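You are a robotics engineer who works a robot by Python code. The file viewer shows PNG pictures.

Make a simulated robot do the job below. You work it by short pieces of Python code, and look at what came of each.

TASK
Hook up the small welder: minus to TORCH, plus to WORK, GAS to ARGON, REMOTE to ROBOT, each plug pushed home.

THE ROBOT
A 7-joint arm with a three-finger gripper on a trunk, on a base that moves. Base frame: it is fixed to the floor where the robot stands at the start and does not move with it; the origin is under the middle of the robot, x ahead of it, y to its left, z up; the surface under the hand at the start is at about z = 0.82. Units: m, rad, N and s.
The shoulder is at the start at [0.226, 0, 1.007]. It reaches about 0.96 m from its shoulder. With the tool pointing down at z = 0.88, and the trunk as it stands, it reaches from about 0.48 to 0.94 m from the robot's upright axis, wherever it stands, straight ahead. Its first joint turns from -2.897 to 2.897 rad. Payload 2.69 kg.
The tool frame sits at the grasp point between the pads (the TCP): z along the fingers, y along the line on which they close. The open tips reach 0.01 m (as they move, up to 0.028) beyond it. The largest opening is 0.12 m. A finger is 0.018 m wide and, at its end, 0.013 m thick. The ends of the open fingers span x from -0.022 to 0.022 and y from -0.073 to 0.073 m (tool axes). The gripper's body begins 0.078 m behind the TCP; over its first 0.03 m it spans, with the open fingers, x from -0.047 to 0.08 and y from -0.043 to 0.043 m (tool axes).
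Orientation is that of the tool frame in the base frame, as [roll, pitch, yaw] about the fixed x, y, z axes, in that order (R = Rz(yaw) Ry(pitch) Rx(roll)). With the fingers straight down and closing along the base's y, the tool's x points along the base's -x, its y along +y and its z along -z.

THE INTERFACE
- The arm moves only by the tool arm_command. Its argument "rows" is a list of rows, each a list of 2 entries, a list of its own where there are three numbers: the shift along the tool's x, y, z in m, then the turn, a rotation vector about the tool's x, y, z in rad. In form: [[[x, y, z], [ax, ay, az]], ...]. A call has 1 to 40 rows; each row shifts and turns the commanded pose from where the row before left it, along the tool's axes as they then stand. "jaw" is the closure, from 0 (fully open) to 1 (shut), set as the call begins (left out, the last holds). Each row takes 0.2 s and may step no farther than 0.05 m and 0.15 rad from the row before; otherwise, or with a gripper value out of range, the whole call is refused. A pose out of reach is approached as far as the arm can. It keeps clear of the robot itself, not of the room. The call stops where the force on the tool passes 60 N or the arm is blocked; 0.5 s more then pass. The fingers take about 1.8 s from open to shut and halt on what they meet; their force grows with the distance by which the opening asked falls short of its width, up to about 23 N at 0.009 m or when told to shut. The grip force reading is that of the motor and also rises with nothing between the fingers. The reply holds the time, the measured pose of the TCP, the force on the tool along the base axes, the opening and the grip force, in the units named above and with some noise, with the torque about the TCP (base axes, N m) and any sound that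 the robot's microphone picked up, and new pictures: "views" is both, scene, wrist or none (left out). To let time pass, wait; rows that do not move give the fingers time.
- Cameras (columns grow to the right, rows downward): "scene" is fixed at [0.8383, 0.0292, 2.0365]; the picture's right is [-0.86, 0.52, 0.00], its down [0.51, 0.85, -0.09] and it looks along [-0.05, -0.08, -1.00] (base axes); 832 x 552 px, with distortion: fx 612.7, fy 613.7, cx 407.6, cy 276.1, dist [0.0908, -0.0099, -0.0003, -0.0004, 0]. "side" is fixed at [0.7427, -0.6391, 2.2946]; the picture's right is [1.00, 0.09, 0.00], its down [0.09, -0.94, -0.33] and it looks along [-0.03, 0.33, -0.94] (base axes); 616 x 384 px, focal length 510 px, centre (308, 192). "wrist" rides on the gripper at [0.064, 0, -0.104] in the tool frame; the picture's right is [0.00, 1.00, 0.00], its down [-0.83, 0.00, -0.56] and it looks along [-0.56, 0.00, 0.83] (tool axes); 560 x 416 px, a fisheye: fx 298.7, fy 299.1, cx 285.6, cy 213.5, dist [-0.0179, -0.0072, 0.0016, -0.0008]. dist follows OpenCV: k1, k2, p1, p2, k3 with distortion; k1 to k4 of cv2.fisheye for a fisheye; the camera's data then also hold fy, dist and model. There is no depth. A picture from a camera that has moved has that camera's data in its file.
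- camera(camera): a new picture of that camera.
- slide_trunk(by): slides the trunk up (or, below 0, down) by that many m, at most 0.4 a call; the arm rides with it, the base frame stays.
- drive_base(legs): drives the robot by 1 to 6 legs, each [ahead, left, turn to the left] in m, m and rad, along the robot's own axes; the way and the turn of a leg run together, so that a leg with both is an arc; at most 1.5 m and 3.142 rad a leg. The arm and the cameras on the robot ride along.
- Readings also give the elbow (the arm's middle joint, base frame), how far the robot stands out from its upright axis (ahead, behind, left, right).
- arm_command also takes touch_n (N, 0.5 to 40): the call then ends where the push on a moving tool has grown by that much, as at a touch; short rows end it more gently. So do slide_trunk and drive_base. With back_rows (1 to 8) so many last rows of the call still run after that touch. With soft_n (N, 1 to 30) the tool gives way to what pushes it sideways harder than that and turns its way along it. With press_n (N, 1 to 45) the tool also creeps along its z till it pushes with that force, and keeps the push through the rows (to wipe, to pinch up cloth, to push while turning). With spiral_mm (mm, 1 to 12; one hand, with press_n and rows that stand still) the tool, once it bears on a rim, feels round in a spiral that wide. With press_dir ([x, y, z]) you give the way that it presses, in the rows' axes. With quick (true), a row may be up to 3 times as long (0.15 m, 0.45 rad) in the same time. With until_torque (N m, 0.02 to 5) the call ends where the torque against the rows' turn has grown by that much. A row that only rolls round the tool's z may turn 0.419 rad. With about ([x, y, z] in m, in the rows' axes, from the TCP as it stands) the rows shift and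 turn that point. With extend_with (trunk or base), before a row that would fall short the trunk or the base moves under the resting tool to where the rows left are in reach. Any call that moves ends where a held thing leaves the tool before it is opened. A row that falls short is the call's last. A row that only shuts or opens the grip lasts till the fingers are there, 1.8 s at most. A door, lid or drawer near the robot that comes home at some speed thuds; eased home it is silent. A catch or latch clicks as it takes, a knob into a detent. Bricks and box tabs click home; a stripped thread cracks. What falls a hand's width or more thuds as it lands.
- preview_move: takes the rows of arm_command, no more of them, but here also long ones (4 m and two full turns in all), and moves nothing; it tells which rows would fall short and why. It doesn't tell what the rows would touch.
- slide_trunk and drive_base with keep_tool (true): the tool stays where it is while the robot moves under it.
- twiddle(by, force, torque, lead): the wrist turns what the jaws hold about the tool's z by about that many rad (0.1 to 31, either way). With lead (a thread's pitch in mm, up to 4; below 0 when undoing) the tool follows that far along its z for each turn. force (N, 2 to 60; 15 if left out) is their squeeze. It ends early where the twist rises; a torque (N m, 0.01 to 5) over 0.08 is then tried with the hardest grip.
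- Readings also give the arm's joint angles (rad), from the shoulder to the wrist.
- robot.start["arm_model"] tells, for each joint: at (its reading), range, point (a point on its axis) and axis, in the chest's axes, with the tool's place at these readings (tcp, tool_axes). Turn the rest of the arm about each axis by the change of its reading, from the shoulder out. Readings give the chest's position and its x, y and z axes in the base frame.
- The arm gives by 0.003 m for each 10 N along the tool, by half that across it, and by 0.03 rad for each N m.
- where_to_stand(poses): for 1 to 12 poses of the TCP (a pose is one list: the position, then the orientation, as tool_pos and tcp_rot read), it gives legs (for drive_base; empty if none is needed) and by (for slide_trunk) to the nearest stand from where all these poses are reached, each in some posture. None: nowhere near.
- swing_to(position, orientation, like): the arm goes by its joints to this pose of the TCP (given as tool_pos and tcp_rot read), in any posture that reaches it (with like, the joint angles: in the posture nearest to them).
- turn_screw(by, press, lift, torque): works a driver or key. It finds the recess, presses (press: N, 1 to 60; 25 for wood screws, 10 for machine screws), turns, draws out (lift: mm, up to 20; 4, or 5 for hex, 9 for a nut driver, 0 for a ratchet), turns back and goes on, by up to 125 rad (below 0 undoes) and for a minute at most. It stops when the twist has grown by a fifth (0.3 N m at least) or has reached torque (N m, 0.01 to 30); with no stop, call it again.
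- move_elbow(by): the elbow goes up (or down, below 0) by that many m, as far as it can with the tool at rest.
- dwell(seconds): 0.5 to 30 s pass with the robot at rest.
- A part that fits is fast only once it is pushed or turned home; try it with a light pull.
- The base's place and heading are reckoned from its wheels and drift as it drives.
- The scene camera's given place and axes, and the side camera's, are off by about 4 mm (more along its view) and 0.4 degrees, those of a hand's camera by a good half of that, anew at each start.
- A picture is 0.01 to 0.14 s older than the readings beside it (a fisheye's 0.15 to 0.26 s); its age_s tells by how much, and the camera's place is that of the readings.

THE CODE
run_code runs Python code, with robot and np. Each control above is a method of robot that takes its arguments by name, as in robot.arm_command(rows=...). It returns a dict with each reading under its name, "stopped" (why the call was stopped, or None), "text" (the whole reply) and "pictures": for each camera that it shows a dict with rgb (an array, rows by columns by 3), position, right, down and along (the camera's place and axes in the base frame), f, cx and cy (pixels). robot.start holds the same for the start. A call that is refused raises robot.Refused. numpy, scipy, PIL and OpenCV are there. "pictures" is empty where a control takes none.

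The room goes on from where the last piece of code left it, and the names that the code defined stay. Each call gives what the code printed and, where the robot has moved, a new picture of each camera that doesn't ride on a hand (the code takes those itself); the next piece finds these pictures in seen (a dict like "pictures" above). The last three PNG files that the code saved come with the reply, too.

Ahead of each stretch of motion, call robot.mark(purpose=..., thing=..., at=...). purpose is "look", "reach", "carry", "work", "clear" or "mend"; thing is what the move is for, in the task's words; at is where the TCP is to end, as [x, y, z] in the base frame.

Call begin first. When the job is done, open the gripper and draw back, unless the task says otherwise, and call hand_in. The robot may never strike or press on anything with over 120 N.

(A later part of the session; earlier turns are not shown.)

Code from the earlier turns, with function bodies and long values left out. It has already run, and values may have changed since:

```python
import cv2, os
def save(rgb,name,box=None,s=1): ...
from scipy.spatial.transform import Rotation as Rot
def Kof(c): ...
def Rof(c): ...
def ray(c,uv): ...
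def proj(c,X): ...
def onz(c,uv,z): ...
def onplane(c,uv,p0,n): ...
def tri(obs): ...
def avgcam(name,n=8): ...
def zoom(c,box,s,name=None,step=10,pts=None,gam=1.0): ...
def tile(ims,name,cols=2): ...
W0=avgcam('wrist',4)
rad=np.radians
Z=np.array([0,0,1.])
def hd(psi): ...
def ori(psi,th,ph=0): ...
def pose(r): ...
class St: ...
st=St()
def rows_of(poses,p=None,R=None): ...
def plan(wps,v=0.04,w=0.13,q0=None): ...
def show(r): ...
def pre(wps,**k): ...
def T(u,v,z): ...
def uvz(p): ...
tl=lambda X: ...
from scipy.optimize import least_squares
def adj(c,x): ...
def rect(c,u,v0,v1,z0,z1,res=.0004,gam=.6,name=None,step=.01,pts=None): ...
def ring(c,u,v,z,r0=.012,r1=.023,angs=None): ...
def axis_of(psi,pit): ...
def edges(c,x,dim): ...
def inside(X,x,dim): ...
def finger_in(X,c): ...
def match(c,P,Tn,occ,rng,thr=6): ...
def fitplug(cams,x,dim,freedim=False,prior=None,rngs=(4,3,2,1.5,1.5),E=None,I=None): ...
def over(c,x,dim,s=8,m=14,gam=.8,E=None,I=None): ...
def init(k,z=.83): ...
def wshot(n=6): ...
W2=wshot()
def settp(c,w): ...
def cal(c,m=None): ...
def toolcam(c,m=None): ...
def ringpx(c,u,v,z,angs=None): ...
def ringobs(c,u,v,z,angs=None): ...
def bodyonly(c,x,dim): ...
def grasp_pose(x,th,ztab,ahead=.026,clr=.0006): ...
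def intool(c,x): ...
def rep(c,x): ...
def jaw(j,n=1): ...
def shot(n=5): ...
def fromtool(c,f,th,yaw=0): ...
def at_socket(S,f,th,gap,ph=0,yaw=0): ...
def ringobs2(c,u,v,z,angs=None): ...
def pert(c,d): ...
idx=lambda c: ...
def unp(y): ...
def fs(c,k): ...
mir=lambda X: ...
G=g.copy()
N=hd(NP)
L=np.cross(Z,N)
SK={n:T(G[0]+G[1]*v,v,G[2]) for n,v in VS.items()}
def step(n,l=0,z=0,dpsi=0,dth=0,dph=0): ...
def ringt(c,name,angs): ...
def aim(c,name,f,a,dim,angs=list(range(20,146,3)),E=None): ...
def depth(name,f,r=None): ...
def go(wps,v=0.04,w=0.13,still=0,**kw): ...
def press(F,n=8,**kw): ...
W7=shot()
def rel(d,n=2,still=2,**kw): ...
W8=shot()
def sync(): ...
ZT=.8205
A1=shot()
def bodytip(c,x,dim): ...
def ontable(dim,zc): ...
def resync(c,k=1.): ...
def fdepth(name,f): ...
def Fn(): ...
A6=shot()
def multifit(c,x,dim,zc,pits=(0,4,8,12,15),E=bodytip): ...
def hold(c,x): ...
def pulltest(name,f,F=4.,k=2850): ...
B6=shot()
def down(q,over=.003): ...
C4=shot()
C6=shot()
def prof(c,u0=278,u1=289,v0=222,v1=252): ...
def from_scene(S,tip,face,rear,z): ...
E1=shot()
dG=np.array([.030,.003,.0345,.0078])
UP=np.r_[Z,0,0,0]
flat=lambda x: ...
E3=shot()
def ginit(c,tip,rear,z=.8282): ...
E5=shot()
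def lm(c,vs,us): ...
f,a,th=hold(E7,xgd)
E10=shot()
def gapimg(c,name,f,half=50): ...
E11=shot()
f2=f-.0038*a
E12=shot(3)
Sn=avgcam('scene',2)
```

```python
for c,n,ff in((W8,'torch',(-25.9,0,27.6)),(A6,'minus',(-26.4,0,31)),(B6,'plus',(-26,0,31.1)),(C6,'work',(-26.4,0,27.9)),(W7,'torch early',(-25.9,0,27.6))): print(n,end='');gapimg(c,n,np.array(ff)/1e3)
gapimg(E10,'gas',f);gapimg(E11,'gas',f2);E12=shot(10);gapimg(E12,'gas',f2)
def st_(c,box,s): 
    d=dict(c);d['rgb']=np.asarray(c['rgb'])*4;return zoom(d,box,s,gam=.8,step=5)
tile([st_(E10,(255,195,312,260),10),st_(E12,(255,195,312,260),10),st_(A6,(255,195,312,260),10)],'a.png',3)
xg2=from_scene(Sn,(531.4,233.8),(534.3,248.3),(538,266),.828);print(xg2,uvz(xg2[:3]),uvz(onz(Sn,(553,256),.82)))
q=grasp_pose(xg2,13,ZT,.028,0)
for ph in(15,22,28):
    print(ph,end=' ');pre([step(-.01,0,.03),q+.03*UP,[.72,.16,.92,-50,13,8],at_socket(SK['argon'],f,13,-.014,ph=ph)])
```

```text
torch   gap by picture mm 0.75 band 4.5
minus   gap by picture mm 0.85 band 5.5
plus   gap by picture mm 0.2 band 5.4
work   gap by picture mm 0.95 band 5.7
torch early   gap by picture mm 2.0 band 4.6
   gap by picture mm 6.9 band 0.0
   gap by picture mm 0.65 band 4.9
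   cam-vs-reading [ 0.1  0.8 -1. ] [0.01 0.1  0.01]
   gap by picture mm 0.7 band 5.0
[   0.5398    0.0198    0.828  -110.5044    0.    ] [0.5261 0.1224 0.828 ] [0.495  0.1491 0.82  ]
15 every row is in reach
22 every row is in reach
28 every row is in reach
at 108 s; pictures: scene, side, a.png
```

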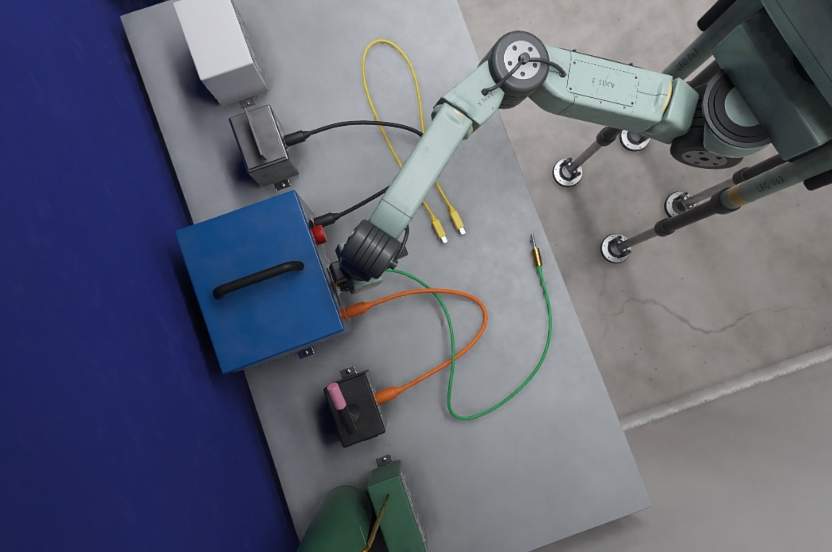

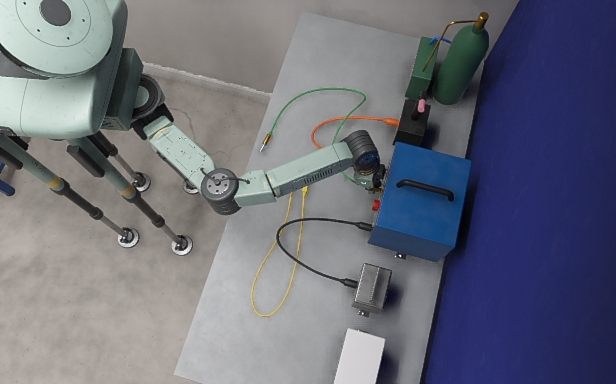

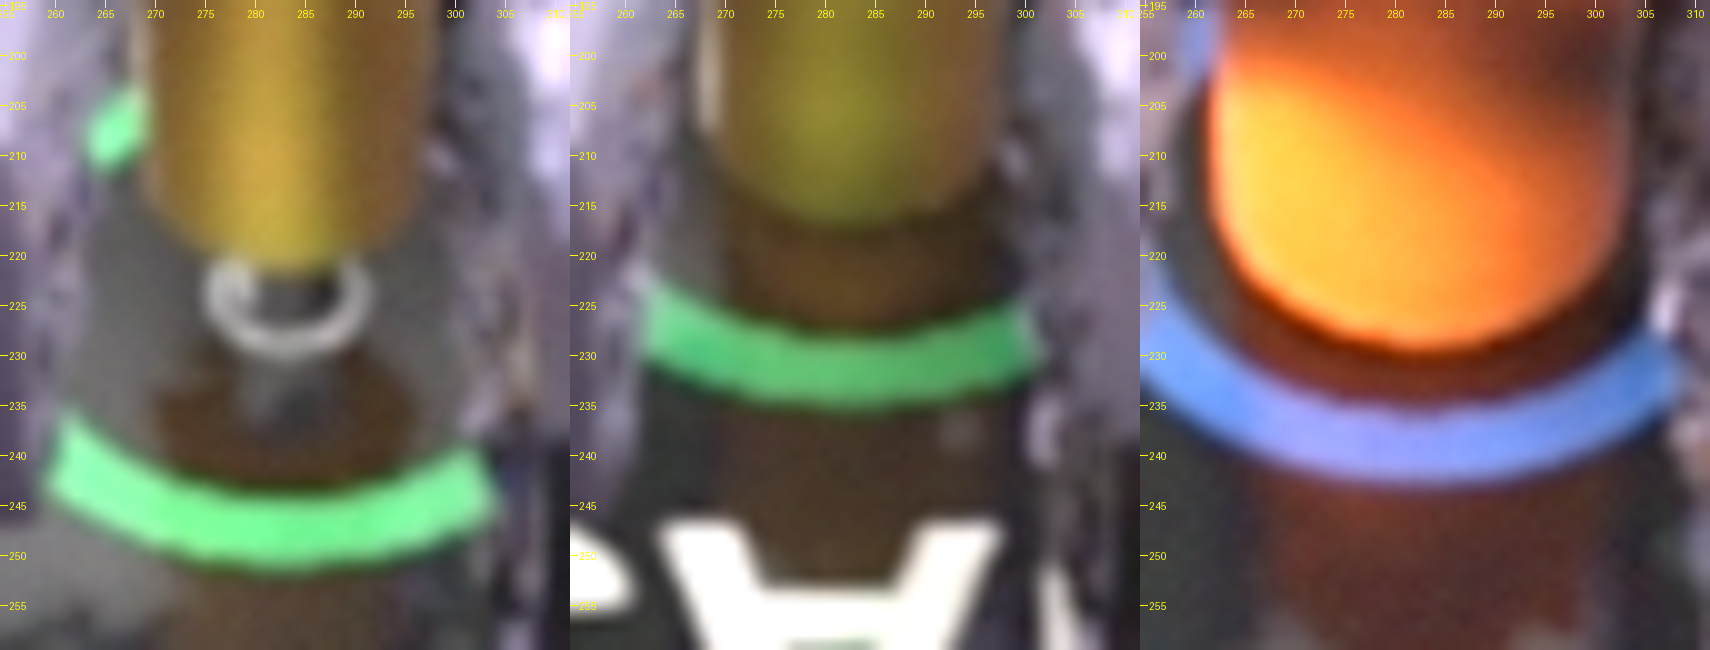

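```python
xg2[:2]+=[.0003,.0025];q=grasp_pose(xg2,13,ZT,.028,0)
wp=[step(-.010,0,.028),[.72,-.03,.94,-50,13,0],[.58,.04,.905,-102,13,0],q+.028*UP]
robot.mark(purpose='clear',thing='green plug in GAS',at=wp[0][:3].tolist())
jaw(.765)
robot.mark(purpose='reach',thing='green hose, plug for ARGON',at=q[:3].tolist())
r=go(wp,v=.036,w=.14,still=1)
F1=shot()
xg,_,e=fitplug([cal(F1)],xg2,dG,E=bodytip,rngs=(5,3,2,1.5,1.2),prior=ontable(dG,.8282));print(xg,e);rep(F1,xg)
over(cal(F1),xg,dG,7,30,gam=.7).save('b.png')
Sn=avgcam('scene',5);tile([zoom(Sn,(320,260,380,330),11,gam=.7),zoom(Sn,(275,115,345,235),7,gam=.7)],'a.png')
```

```text
t 109.2 stop None pos [ 0.8763 -0.1111  0.8961] F [0.0, 0.3, 0.0] M [0.01, 0.01, -0.01] w 0.0281 g 0.1 
   q [0.829, 1.785, -1.541, 1.293, -1.51, 1.471, -2.478] elb [0.489, -0.235, 1.0861]
t 112.9 stop None pos [0.5513 0.0518 0.8779] F [0.6, 0.2, -0.1] M [-0.01, 0.01, -0.01] w 0.0281 g 0.1 
   q [0.902, 1.934, -1.436, 2.255, -1.173, 1.669, 0.141] elb [0.4613, -0.2414, 1.1424]
   err mm [-0.6 -2.  -2.6] deg [ 0.04 -0.05 -0.16]
   cam-vs-reading [0.2 0.4 0.2] [-0.01  0.07  0.13]
[   0.5401    0.0229    0.8282 -110.3261   -1.7012] 0.27
face [-19.2  -0.3  55.6] rel tilt 14.7 yaw 0.3
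at 113 s; pictures: scene, side, b.png, a.png
```

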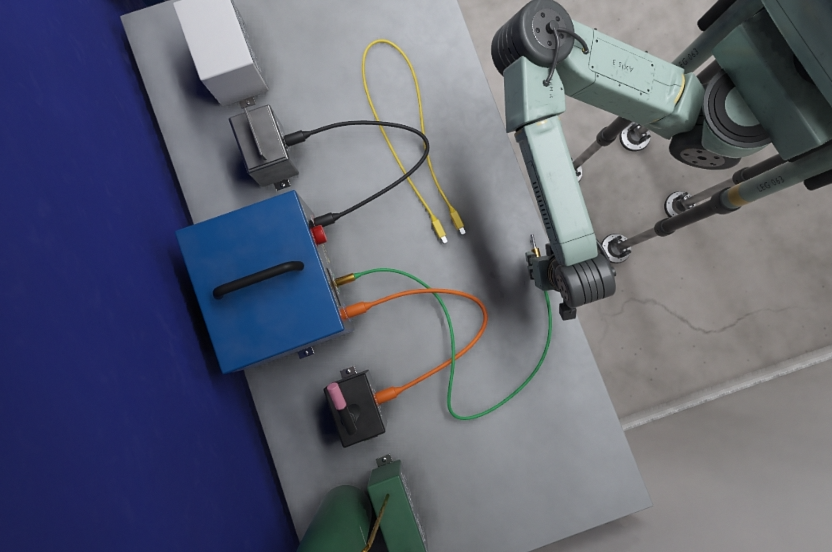

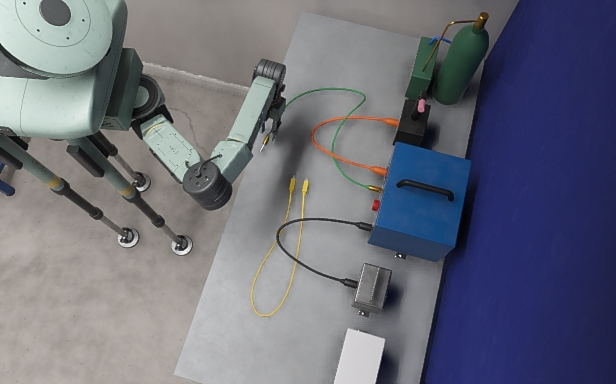

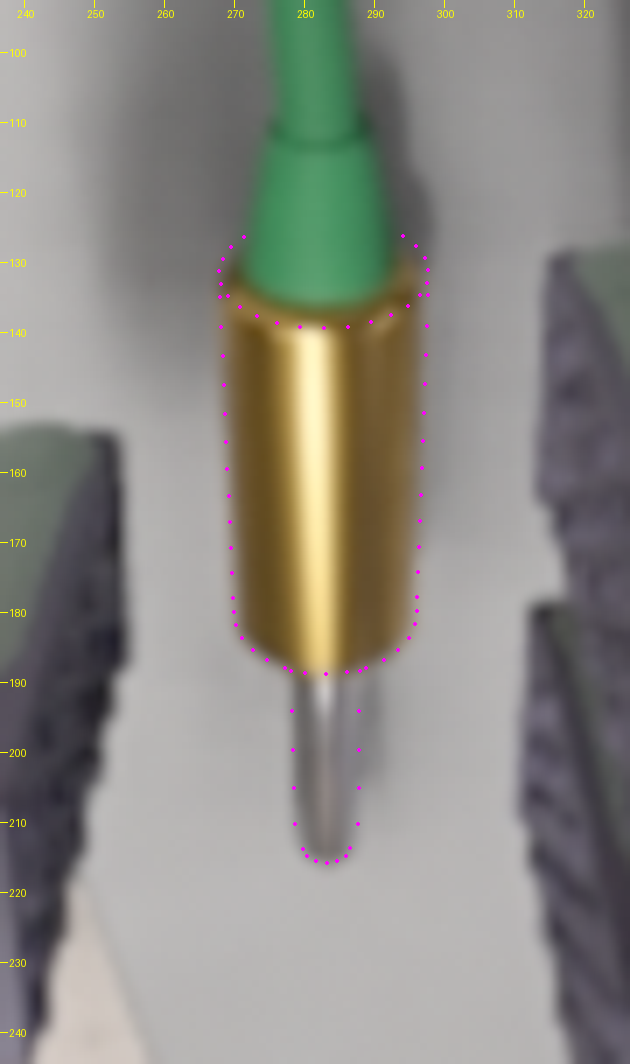

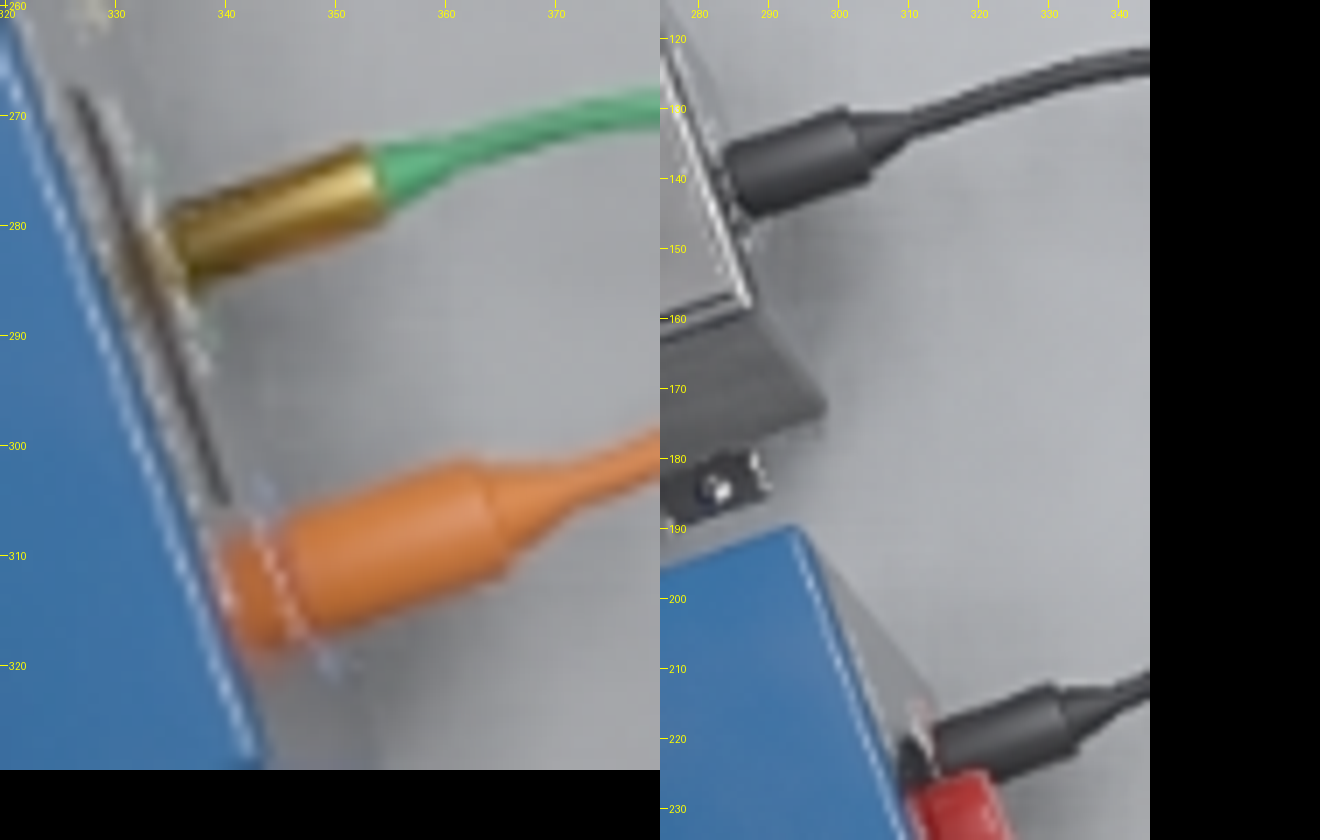

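```python
print('rear ends u',[round((onz(Sn,uv,.869)-SK['gas'])@N*1e3,1) for uv in[(353.8,276.2),(364,306.5),(333.2,217.2),(303.3,135.2)]])
resync(F1,.7);xg[4]=0;q=grasp_pose(xg,11,ZT,.028,0)
r=down(q)
F2=shot()
xgb,_,e=fitplug([cal(F2)],xg,dG,E=bodytip,rngs=(4,3,2,1.5,1.2),prior=ontable(dG,.8282));print(xgb,e);rep(F2,xgb)
f,a,th=hold(F2,xgb)
if -.030<f[0]<-.026:
    jaw(1);F3=shot()
    tile([over(cal(F2),xgb,dG,7,25,gam=.7),over(cal(F3),fromtool(F3,f,th),dG,7,25,gam=.7)],'b.png')
else: over(cal(F2),xgb,dG,7,25,gam=.7).save('b.png')
```

```text
rear ends u [np.float64(-34.4), np.float64(-33.1), np.float64(-35.9), np.float64(-36.0)]
t 114.0 stop None pos [0.5532 0.0529 0.8557] F [1.1, 0.4, -0.1] M [-0.02, -0.01, 0.0] w 0.0281 g 0.0 
   q [0.913, 1.899, -1.473, 2.286, -1.234, 1.616, 0.155] elb [0.4629, -0.2462, 1.1271]
   err mm [ 1.7 -0.6  0.2] deg [-0.   -0.33 -0.29]
t 115.5 stop stopped in row 5: the force on the tool changed by as much as was asked; the commanded pose now lies on the row's line, as far along as the tool got pos [0.552  0.0544 0.851 ] F [-0.1, -0.5, -0.2] M [0.04, 0.02, 0.04] w 0.0281 g 0.0 
   q [0.911, 1.895, -1.485, 2.29, -1.244, 1.609, 0.159] elb [0.464, -0.2474, 1.126]
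   err mm [0.5 0.9 0. ] deg [ 0.1  -0.37 -0.29]
   cam-vs-reading [-0.7  1.2  1.1] [ 0.04 -0.05  0.05]
[   0.5403    0.0231    0.8281 -109.7816   -1.0483] 0.32
face [-28.9   0.4  29.3] rel tilt 11.8 yaw 0.8
t 116.3 stop None pos [0.552  0.0544 0.8509] F [-0.5, 0.1, 0.0] M [-0.01, 0.02, -0.01] w 0.0153 g 23.2 
   q [0.911, 1.895, -1.485, 2.29, -1.244, 1.609, 0.159] elb [0.464, -0.2474, 1.126]
   cam-vs-reading [-0.6  1.1  1.1] [ 0.03 -0.03  0.04]
at 116 s; pictures: scene, side, b.png
```

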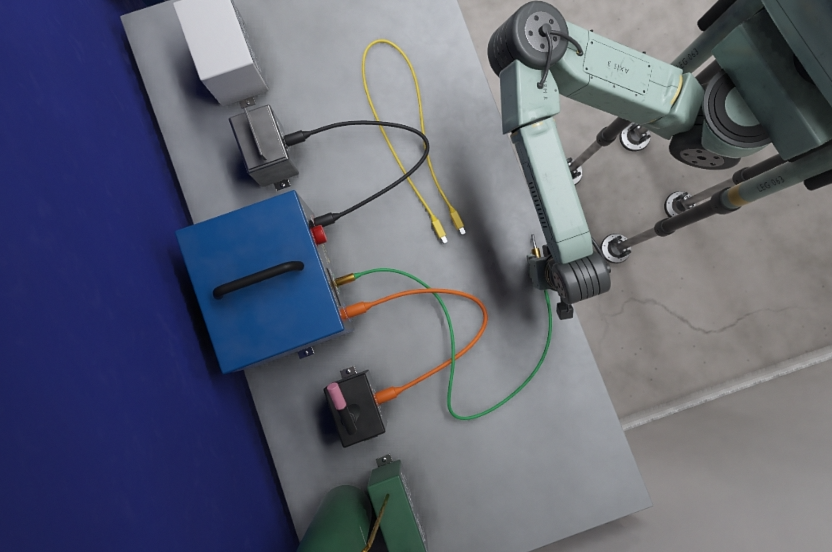

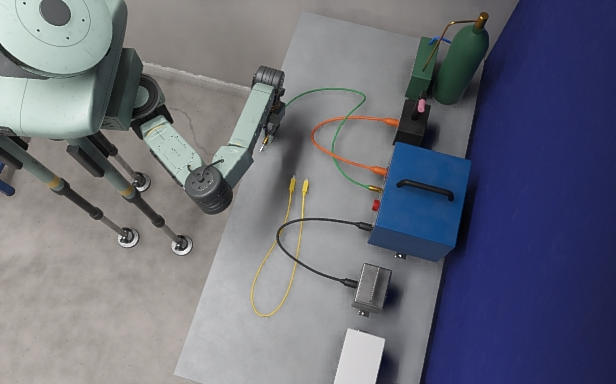

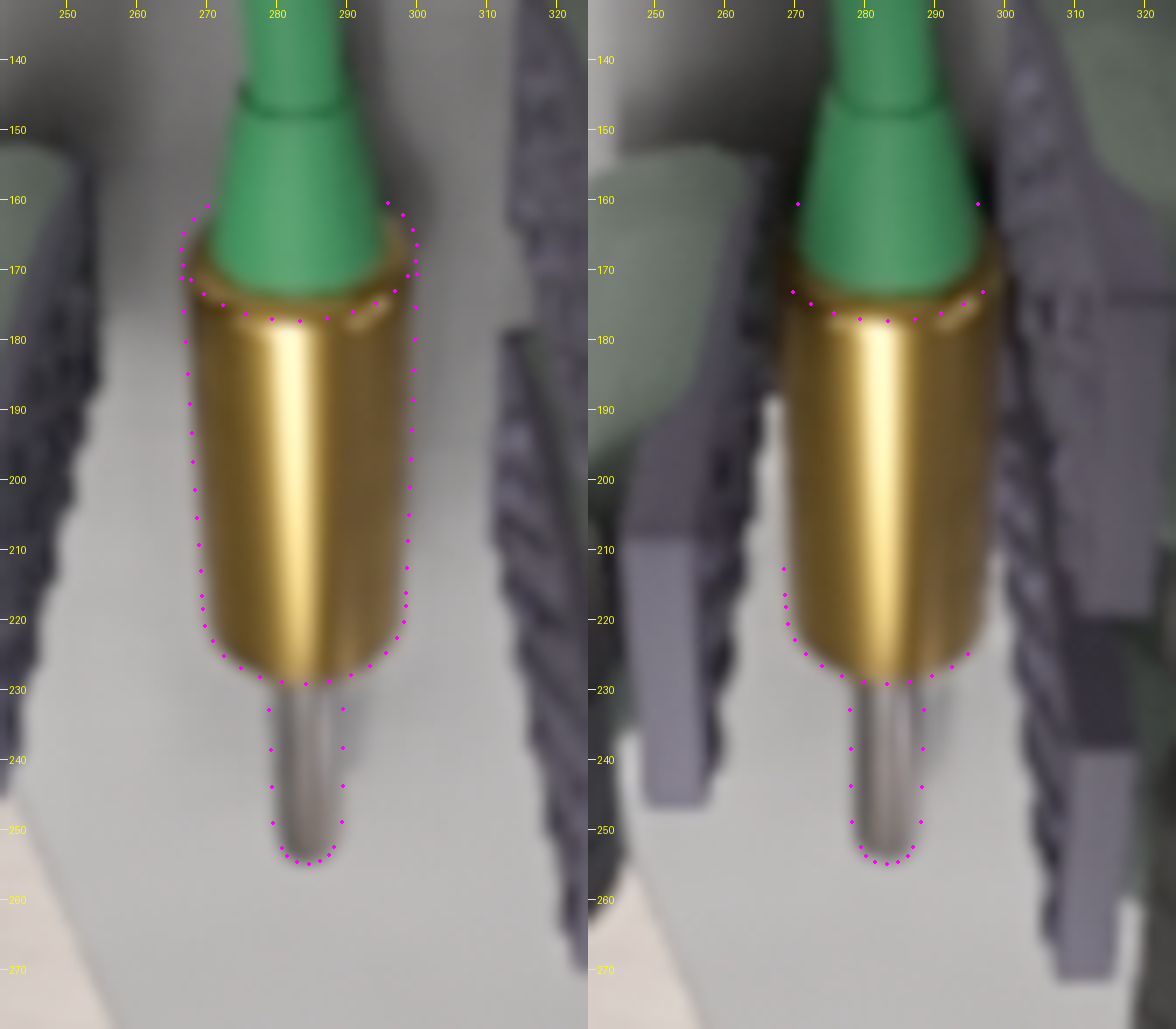

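```python
resync(F3,.7);th=11.1;a=np.array([-np.cos(rad(th)),0,np.sin(rad(th))]);f=np.array([-.0292,0,.0298])
qa=at_socket(SK['argon']+.0005*L,f,th,.030+.012,ph=24);print(qa)
wp=[[.556,.055,.89,-103,th],[.63,.085,.95,-62,th,3],[.755,.21,.95,-24,th,14],[.85,.277,.905,-12,th,22],qa]
pre(wp+[at_socket(SK['argon'],f,th,-.014,ph=24)])
robot.mark(purpose='carry',thing='green hose, plug for ARGON',at=qa[:3].tolist())
r=go(wp,v=.028,w=.12,still=1)
F4=shot();aim(F4,'argon',f,a,dG,list(range(64,170,3)))
zoom(F4,(0,0,560,416),2.4,'b.png',20)
```

```text
[  0.9047   0.2749   0.8906 -10.8     11.1     24.    ]
every row is in reach
t 121.5 stop None pos [0.9043 0.2745 0.8909] F [0.6, -0.1, -0.2] M [-0.02, 0.03, 0.01] w 0.0162 g 22.5 
   q [0.239, 1.621, -1.375, 1.091, -1.581, 1.311, -2.061] elb [0.5858, -0.0498, 1.0336]
   err mm [-0.4 -0.4  0.3] deg [-0.06  0.06 -0.04]
   cam-vs-reading [0.4 0.6 0.2] [-0.04 -0.03  0.12]
socket-tip: map [12.2 -0.4 -0.4] ring on plane [12.2  0.4 -0.7] ring by size [13.2  0.7 -1.3] 36 0.04
axis [-10.7793  -0.0326]
at 122 s; pictures: scene, side, a.png, b.png
```

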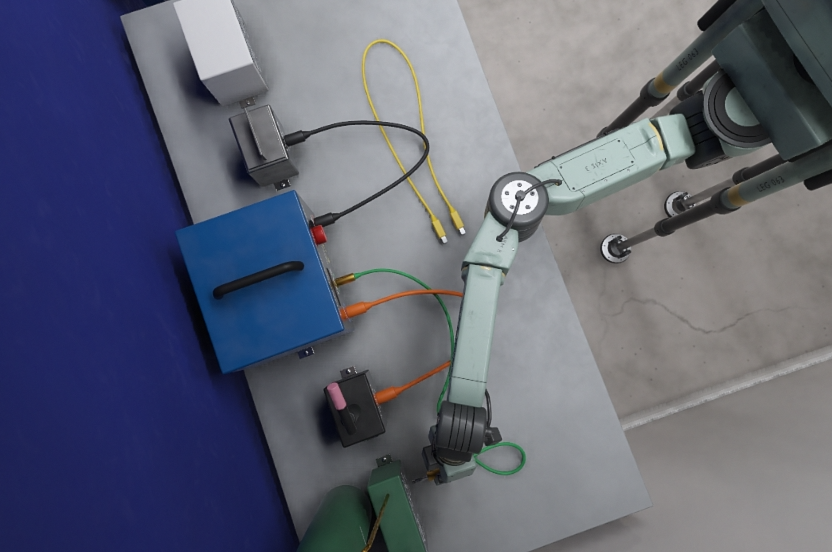

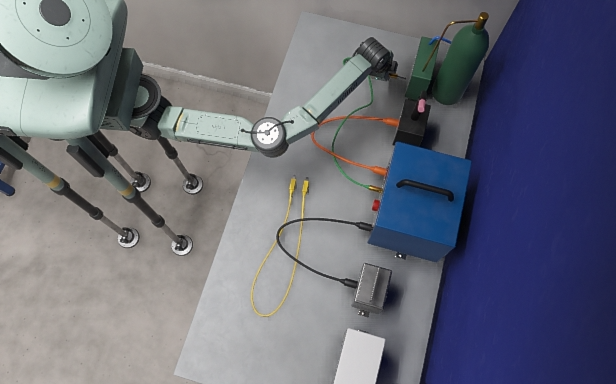

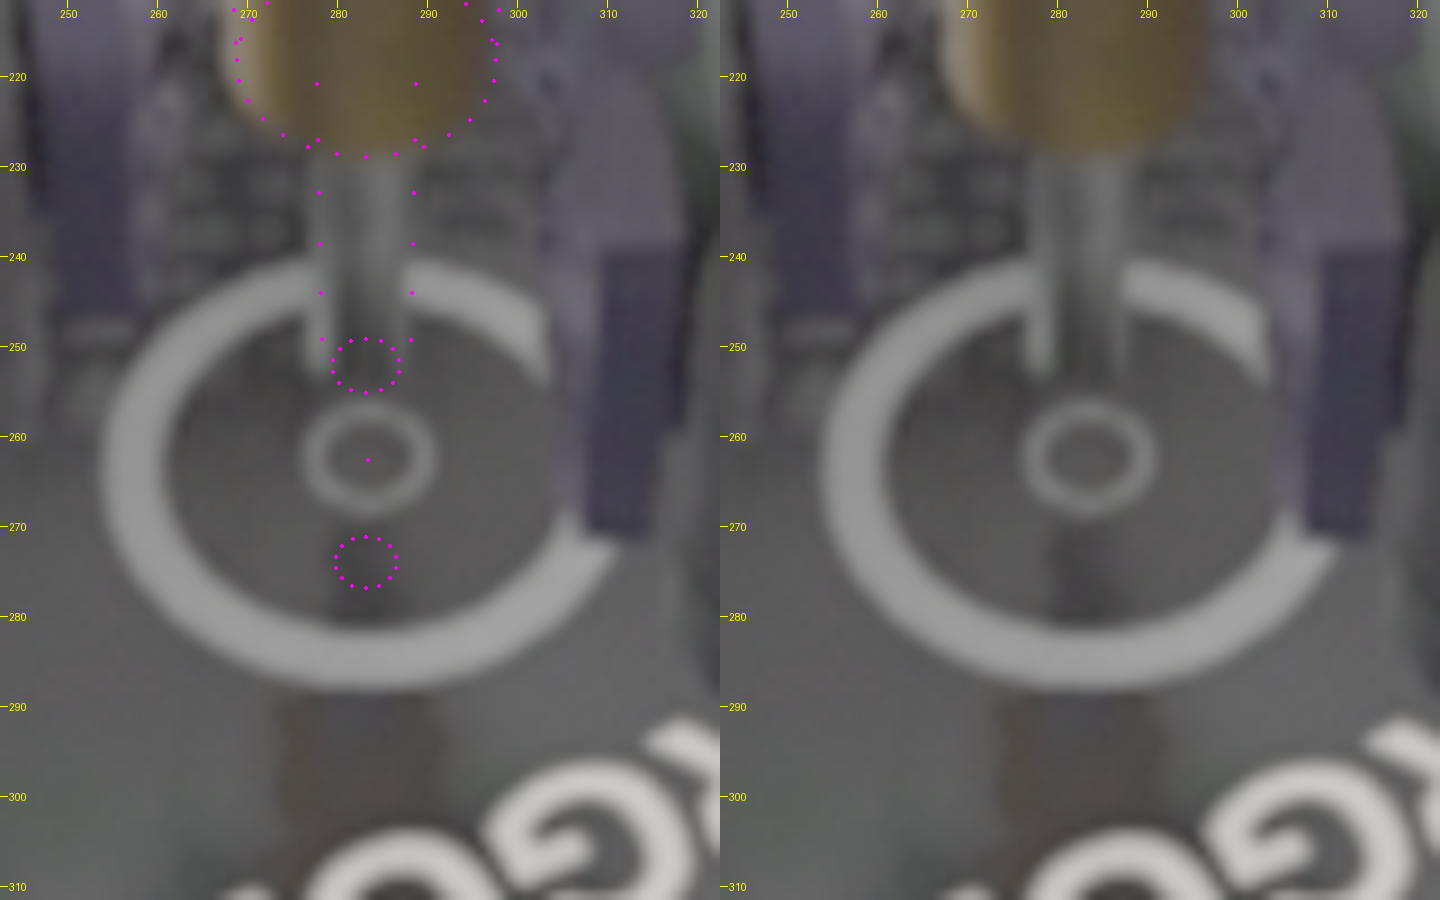

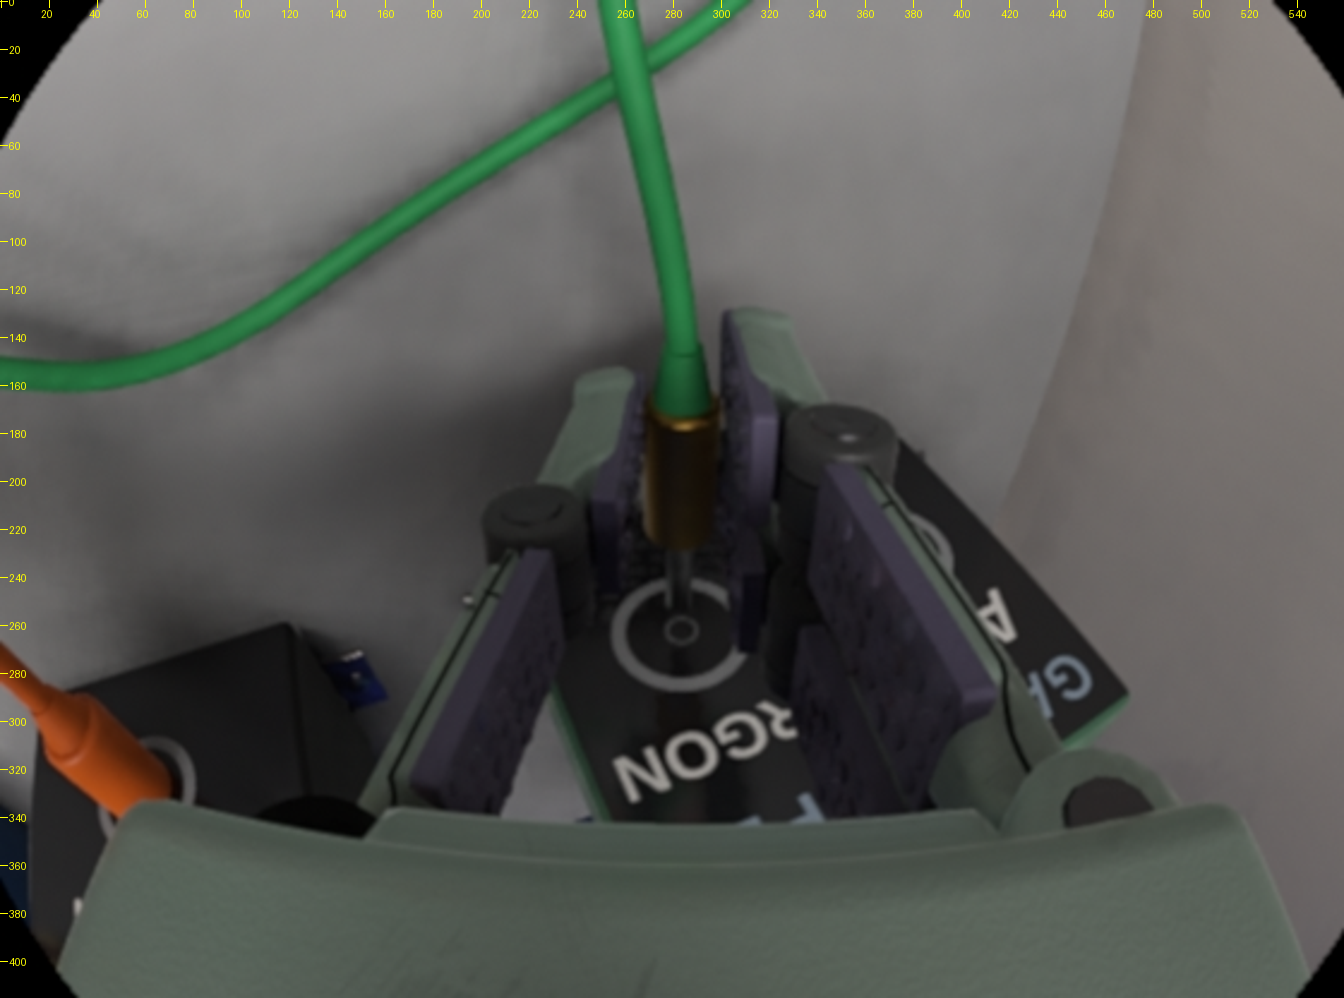

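```python
robot.mark(purpose='work',thing='green plug into ARGON',at=step(.042)[:3].tolist())
r=go([step(.007,.0008,-.0003),step(.039,.0008,-.0003)],v=.0035,touch_n=7);depth('argon',f)
if fdepth('argon',f)>-.018:
    r=press(23,10);depth('argon',f)
F5=shot();gapimg(F5,'argon',f);over(cal(F5),fromtool(F5,f,th),dG,7,35,gam=.5).save('b.png')
```

```text
t 124.3 stop stopped in row 11: the force on the tool changed by as much as was asked; the commanded pose now lies on the row's line, as far along as the tool got pos [0.9332 0.2703 0.8929] F [1.8, -0.2, -0.4] M [-0.05, -0.05, 0.04] w 0.0162 g 23.2 
   q [0.162, 1.628, -1.368, 0.899, -1.56, 1.321, -2.182] elb [0.5846, -0.0227, 1.0388]
   err mm [-0.1 -0.6  2.6] deg [-0.14  0.2   0.11]
   face-socket (n,l,z) mm [-13.3   1.3   2.1] F(n,l,z) [ 1.8  0.1 -0.4] ["stopped in row 11: the force on the tool changed by as much as was asked; the commanded pose now lies on the row's line, as far along as the tool got"]
t 126.5 stop None pos [0.9453 0.2698 0.8916] F [-23.2, -3.5, -1.8] M [-0.06, 0.48, 0.09] w 0.0162 g 22.9 
   q [0.106, 1.634, -1.361, 0.766, -1.543, 1.337, -2.262] elb [0.5846, -0.0028, 1.04]
   face-socket (n,l,z) mm [-1.6  3.2  0.4] F(n,l,z) [-22.1  -7.8  -1.8] ['mean force: [-14.09, -2.55, -0.67]', 'heard: snap']
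   cam-vs-reading [ 0.1 -0.9  0.3] [0.13 0.1  0.07]
   gap by picture mm 0.95 band 4.9
at 126 s; pictures: scene, side, b.png
```

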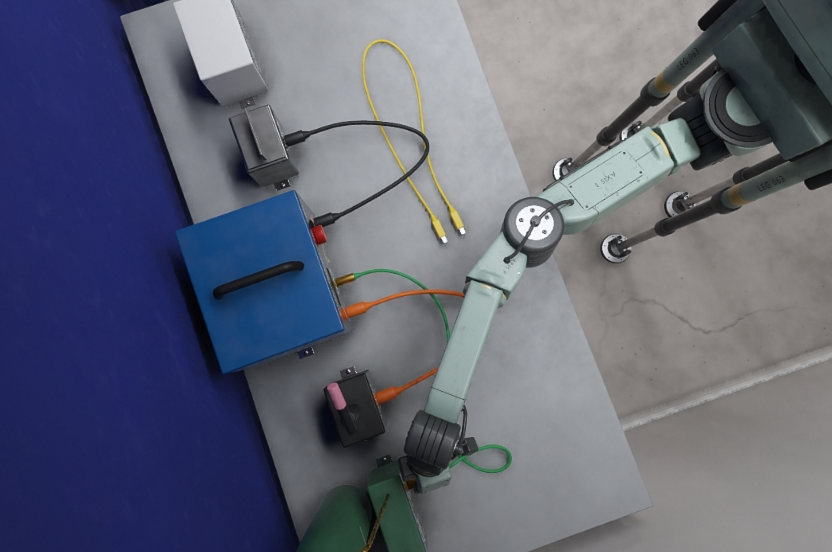

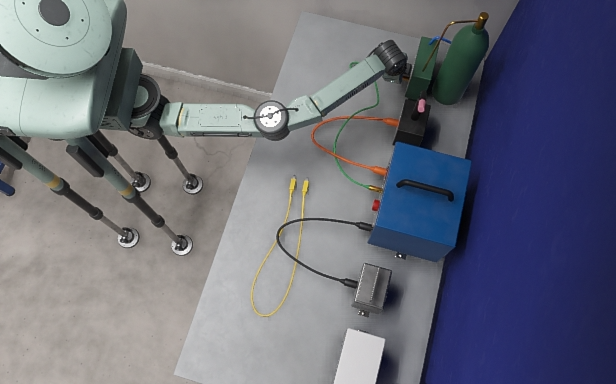

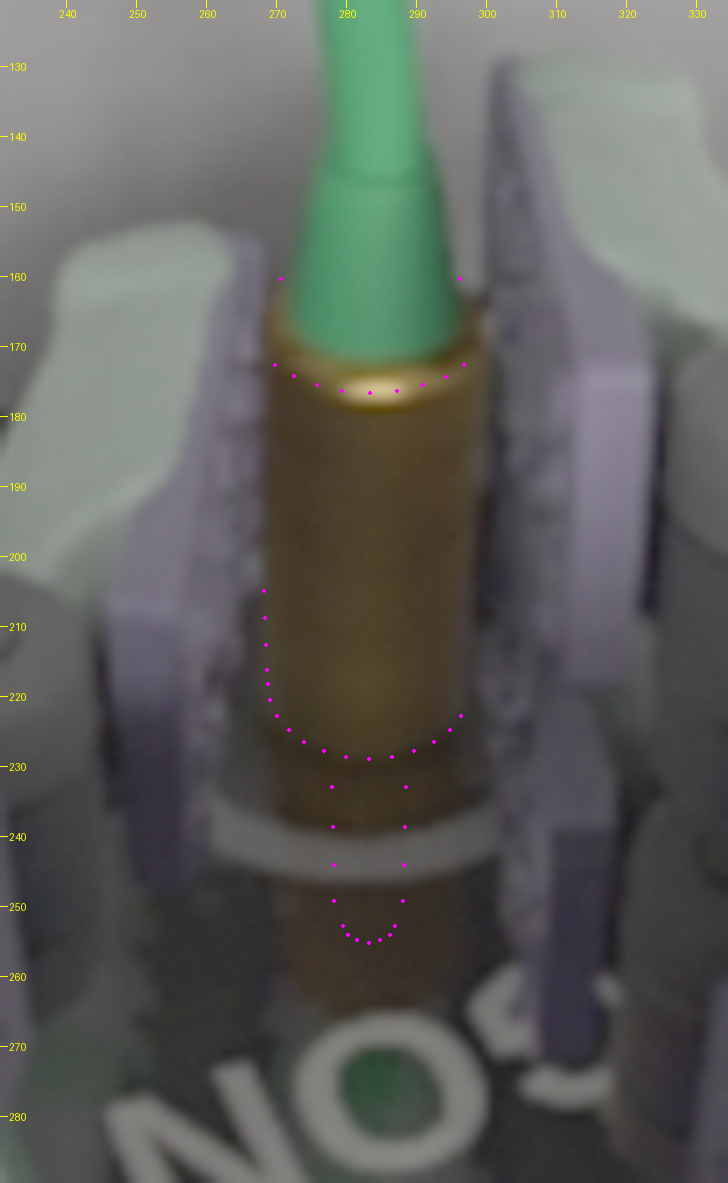

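```python
pulltest('argon',f,F=3.5,k=2800)
F6=shot();gapimg(F6,'argon',f);sync()
AM=robot.start['arm_model']
def fk(q,chest=np.array([.1254,-.0004,1.0067])):
    R=np.eye(3);t=np.zeros(3);pts=[]
    for i in range(7):
        p=np.array(AM['point'][i]);ax=np.array(AM['axis'][i]);pts.append(R@p+t+chest)
        Ri=Rot.from_rotvec(ax/np.linalg.norm(ax)*(q[i]-AM['at'][i])).as_matrix();t=R@(p-Ri@p)+t;R=R@Ri
    return R@np.array(AM['tcp'])+t+chest,R@np.array(AM['tool_axes']).T,np.array(pts)
def ik(qq,q0,chest,ez=1.10):
    Rt=ori(*qq[3:])
    def res(q):
        p,R,pts=fk(q,chest);return np.r_[p-qq[:3],.3*Rot.from_matrix(R@Rt.T).as_rotvec(),.1*(pts[3,2]-ez),1e-4*(q-q0)]
    o=least_squares(res,q0);return o.x,np.abs(o.fun[:6]).max().round(4)
print(fk(st.r['joint angles'])[0],st.r['tool_pos'])
xy2=init('Y2',.828);xy1=init('Y1',.828)
PP=dict(Y2=grasp_pose(xy2,13,ZT,.027),rem=at_socket(SK['rem'],f,13,-.01),Y1=grasp_pose(xy1,13,ZT,.027),rob=at_socket(SK['robot'],f,13,-.01))
for d in((.02,-.17),(.04,-.45)):
    for k,qq in PP.items(): print(d,k,*ik(qq,np.array([.9,1.8,-1.55,1.5,-1.5,1.5,-3.]),np.array([.1254+d[0],d[1],1.0067])))
print('table feet',[uvz(onz(cal(W0),uv,0)) for uv in((94,51),(381,89))])
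tile([zoom(E3,(85,35,200,145),6),zoom(E5,(55,70,190,215),5.5)],'a.png')
```

```text
t 127.7 stop None pos [0.9449 0.2697 0.8912] F [-1.4, -2.3, 0.2] M [-0.06, 0.02, 0.09] w 0.0162 g 22.7 
   q [0.131, 1.63, -1.365, 0.819, -1.553, 1.318, -2.229] elb [0.587, -0.0106, 1.0379]
   face-socket (n,l,z) mm [-1.7  3.   0.5] F(n,l,z) [-0.9 -2.5  0.2] ['mean force: [-1.41, -2.34, -0.21]']
t 128.4 stop None pos [0.9448 0.2696 0.8912] F [1.5, -2.0, -1.0] M [-0.05, -0.06, 0.07] w 0.0162 g 22.8 
   q [0.136, 1.63, -1.367, 0.831, -1.557, 1.312, -2.222] elb [0.5834, -0.0134, 1.0401]
   face-socket (n,l,z) mm [-1.6  2.8  0.6] F(n,l,z) [ 1.8 -1.7 -1. ] ['mean force: [2.33, -1.71, 0.33]']
   cam-vs-reading [-1.  -2.5  0.1] [ 0.09  0.01 -0.1 ]
   gap by picture mm 0.5 band 5.2
[0.9435 0.268  0.8892] [0.9448, 0.2696, 0.8912]
(0.02, -0.17) Y2 [ 1.1335  1.8243 -1.4824  2.1807 -1.2241  1.2875 -3.5443] 0.0
(0.02, -0.17) rem [ 0.7306  1.8328 -1.5685  1.4527 -1.491   1.4653 -2.2199] 0.0
(0.02, -0.17) Y1 [ 1.0727  1.828  -1.5195  2.0489 -1.2105  1.2973 -3.6412] 0.0
(0.02, -0.17) rob [ 1.2475  1.8407 -1.6497  1.1819 -1.3181  1.3762 -3.023 ] 0.0
(0.04, -0.45) Y2 [ 0.3482  1.8308 -1.5489  1.9394 -1.3549  1.2734 -2.986 ] 0.0
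(0.04, -0.45) rem [ 0.1295  1.8402 -1.6442  1.198  -1.5089  1.5303 -1.8892] 0.0
(0.04, -0.45) Y1 [ 0.3472  1.8336 -1.5773  1.8317 -1.3227  1.2707 -3.1207] 0.0
(0.04, -0.45) rob [ 1.1301  1.8238 -1.4768  1.7993 -1.4775  1.4572 -2.2605] 0.0
table feet [array([ 0.5544, -0.5495,  0.    ]), array([0.5539, 0.6091, 0.    ])]
at 128 s; pictures: scene, side, a.png
```

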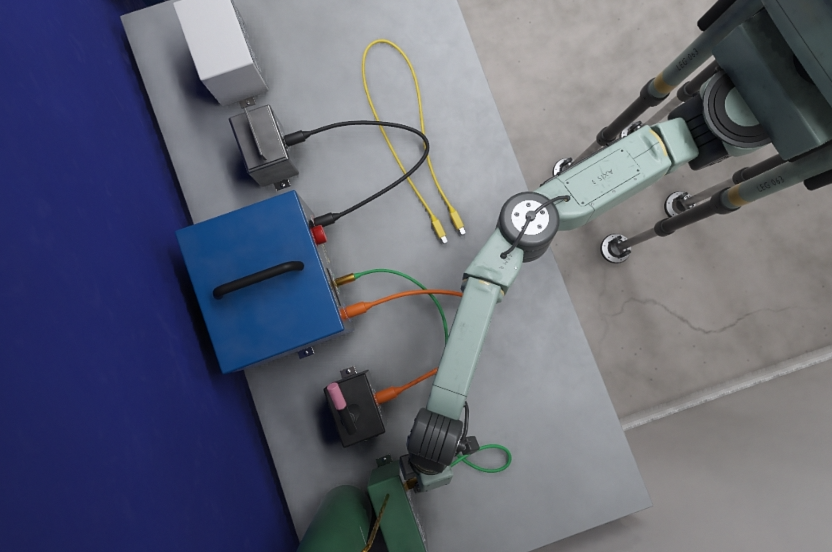

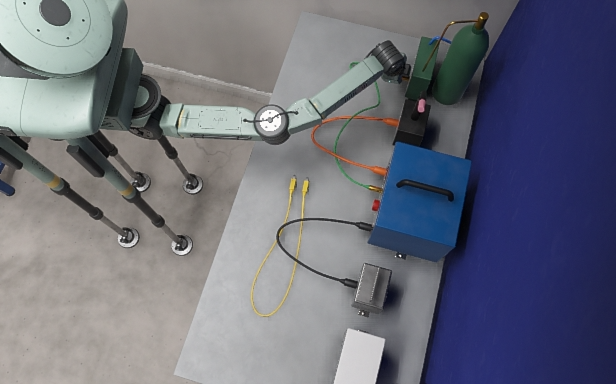

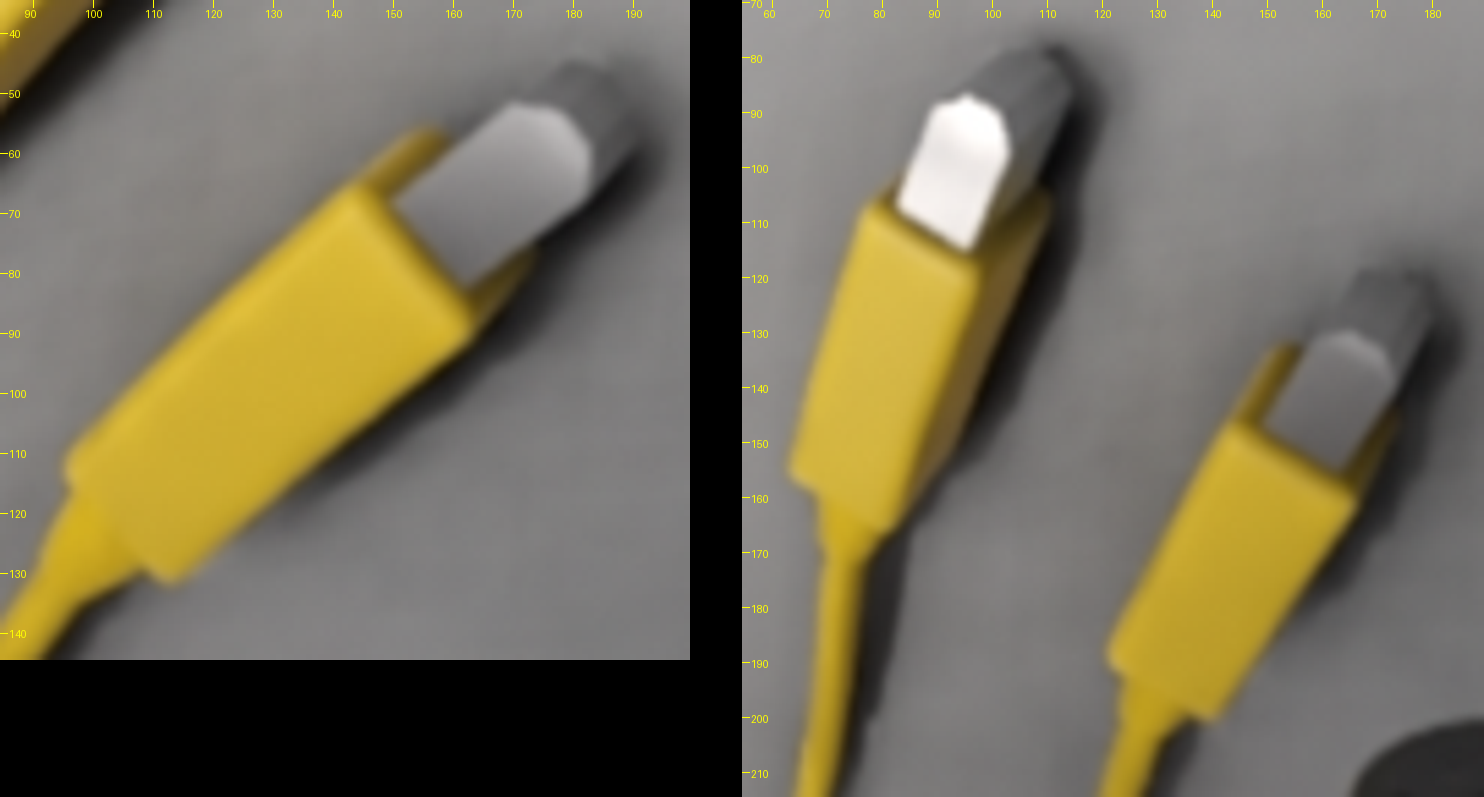

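```python
# box plug: x=[face xyz, heading, pitch, roll], dim=[shell len, shell w, shell h, body len, body w, body h]
def frameY(x):
    a=axis_of(x[3],x[4]);l=np.cross(Z,hd(x[3]));u=np.cross(a,l);M=Rot.from_rotvec(a*rad(x[5])).as_matrix();return np.array([a,M@l,M@u])
def ptY(x,s): return x[:3]+np.array(s)@frameY(x)
def cornY(dim,k):
    Ls,ws,hs,Lb,wb,hb=dim;t,sl,su=k
    return {'F':(0,sl*wb/2,su*hb/2),'R':(-Lb,sl*wb/2,su*hb/2),'S':(0,sl*ws/2,su*hs/2),'T':(Ls-.002,sl*ws/2,su*hs/2)}[t]
ob1=[(E3,('F',1,1),(143.3,64.5)),(E3,('F',-1,1),(164,90.3)),(E3,('R',1,1),(94.3,111.7)),(E3,('R',-1,1),(112.5,132.8)),(E3,('F',1,-1),(156,54.3)),(E3,('F',-1,-1),(175,77.5)),(E3,('S',1,1),(150,68.7)),(E3,('S',-1,1),(162,82.7)),(E3,('T',1,1),(169.7,51.7)),(E3,('T',-1,1),(182.7,67)),
(E5,('F',1,1),(142.7,146)),(E5,('F',-1,1),(166.7,160.7)),(E5,('R',1,1),(120.3,190)),(E5,('R',-1,1),(140.5,201.3)),(E5,('F',1,-1),(151.7,130.7)),(E5,('F',-1,-1),(174,145)),(E5,('S',1,1),(149.5,146.7)),(E5,('S',-1,1),(162.7,155)),(E5,('T',1,1),(159,131.3)),(E5,('T',-1,1),(173,140)),
(E1,('F',1,1),(261.7,231)),(E1,('F',-1,1),(281.7,231)),(E1,('R',1,1),(264,259)),(E1,('R',-1,1),(281,259.5)),(E1,('F',1,-1),(262.3,216.5))]
def res(y): return np.ravel([proj(cal(c),ptY(y[:6],cornY(y[6:],k)))-uv for c,k,uv in ob1])
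o=least_squares(res,np.r_[xy1,0,.012,.008,.012,.034,.014,.017],x_scale=[.001]*3+[1]*3+[.001]*6,loss='soft_l1');print(o.x,np.abs(o.fun).mean())
xY1=o.x[:6];dY=o.x[6:]
ob2=[(E5,('F',1,1),(77,106.3)),(E5,('F',-1,1),(98.3,120)),(E5,('R',1,1),(62.7,156)),(E5,('R',-1,1),(81.5,167)),(E5,('F',-1,-1),(111,105)),(E5,('S',1,1),(83,107)),(E5,('S',-1,1),(95.3,115)),(E5,('T',1,1),(89.5,89.5)),(E5,('T',-1,1),(103,97.5))]
o=least_squares(lambda y:np.r_[np.ravel([proj(cal(c),ptY(y,cornY(dY,k)))-uv for c,k,uv in ob2]),(y[2]-xY1[2])/.0005],np.r_[xy2,0],x_scale=[.001]*3+[1]*3);xY2=o.x;print(xY2,np.abs(o.fun).mean())
tile([rect(cal(A6),.9133,-.025,.022,.846,.892,.00007,step=.005),rect(cal(C4),.9143,-.418,-.371,.846,.892,.00007,step=.005)],'a.png')
tile([zoom(E3,(30,0,130,90),7),zoom(A1,(120,215,165,285),9),zoom(W2,(115,250,180,305),9),zoom(F1,(320,190,560,350),3.4)],'b.png')
```

```text
[ 0.6834 -0.0935  0.8259 84.032   0.0018  0.1345  0.013   0.008   0.0093  0.0354  0.0139  0.0138] 0.6636301791658312
[ 0.6432 -0.0896  0.8259 84.0423  0.5495  1.2193] 0.28481356081469056
at 128 s; pictures: a.png, b.png
```

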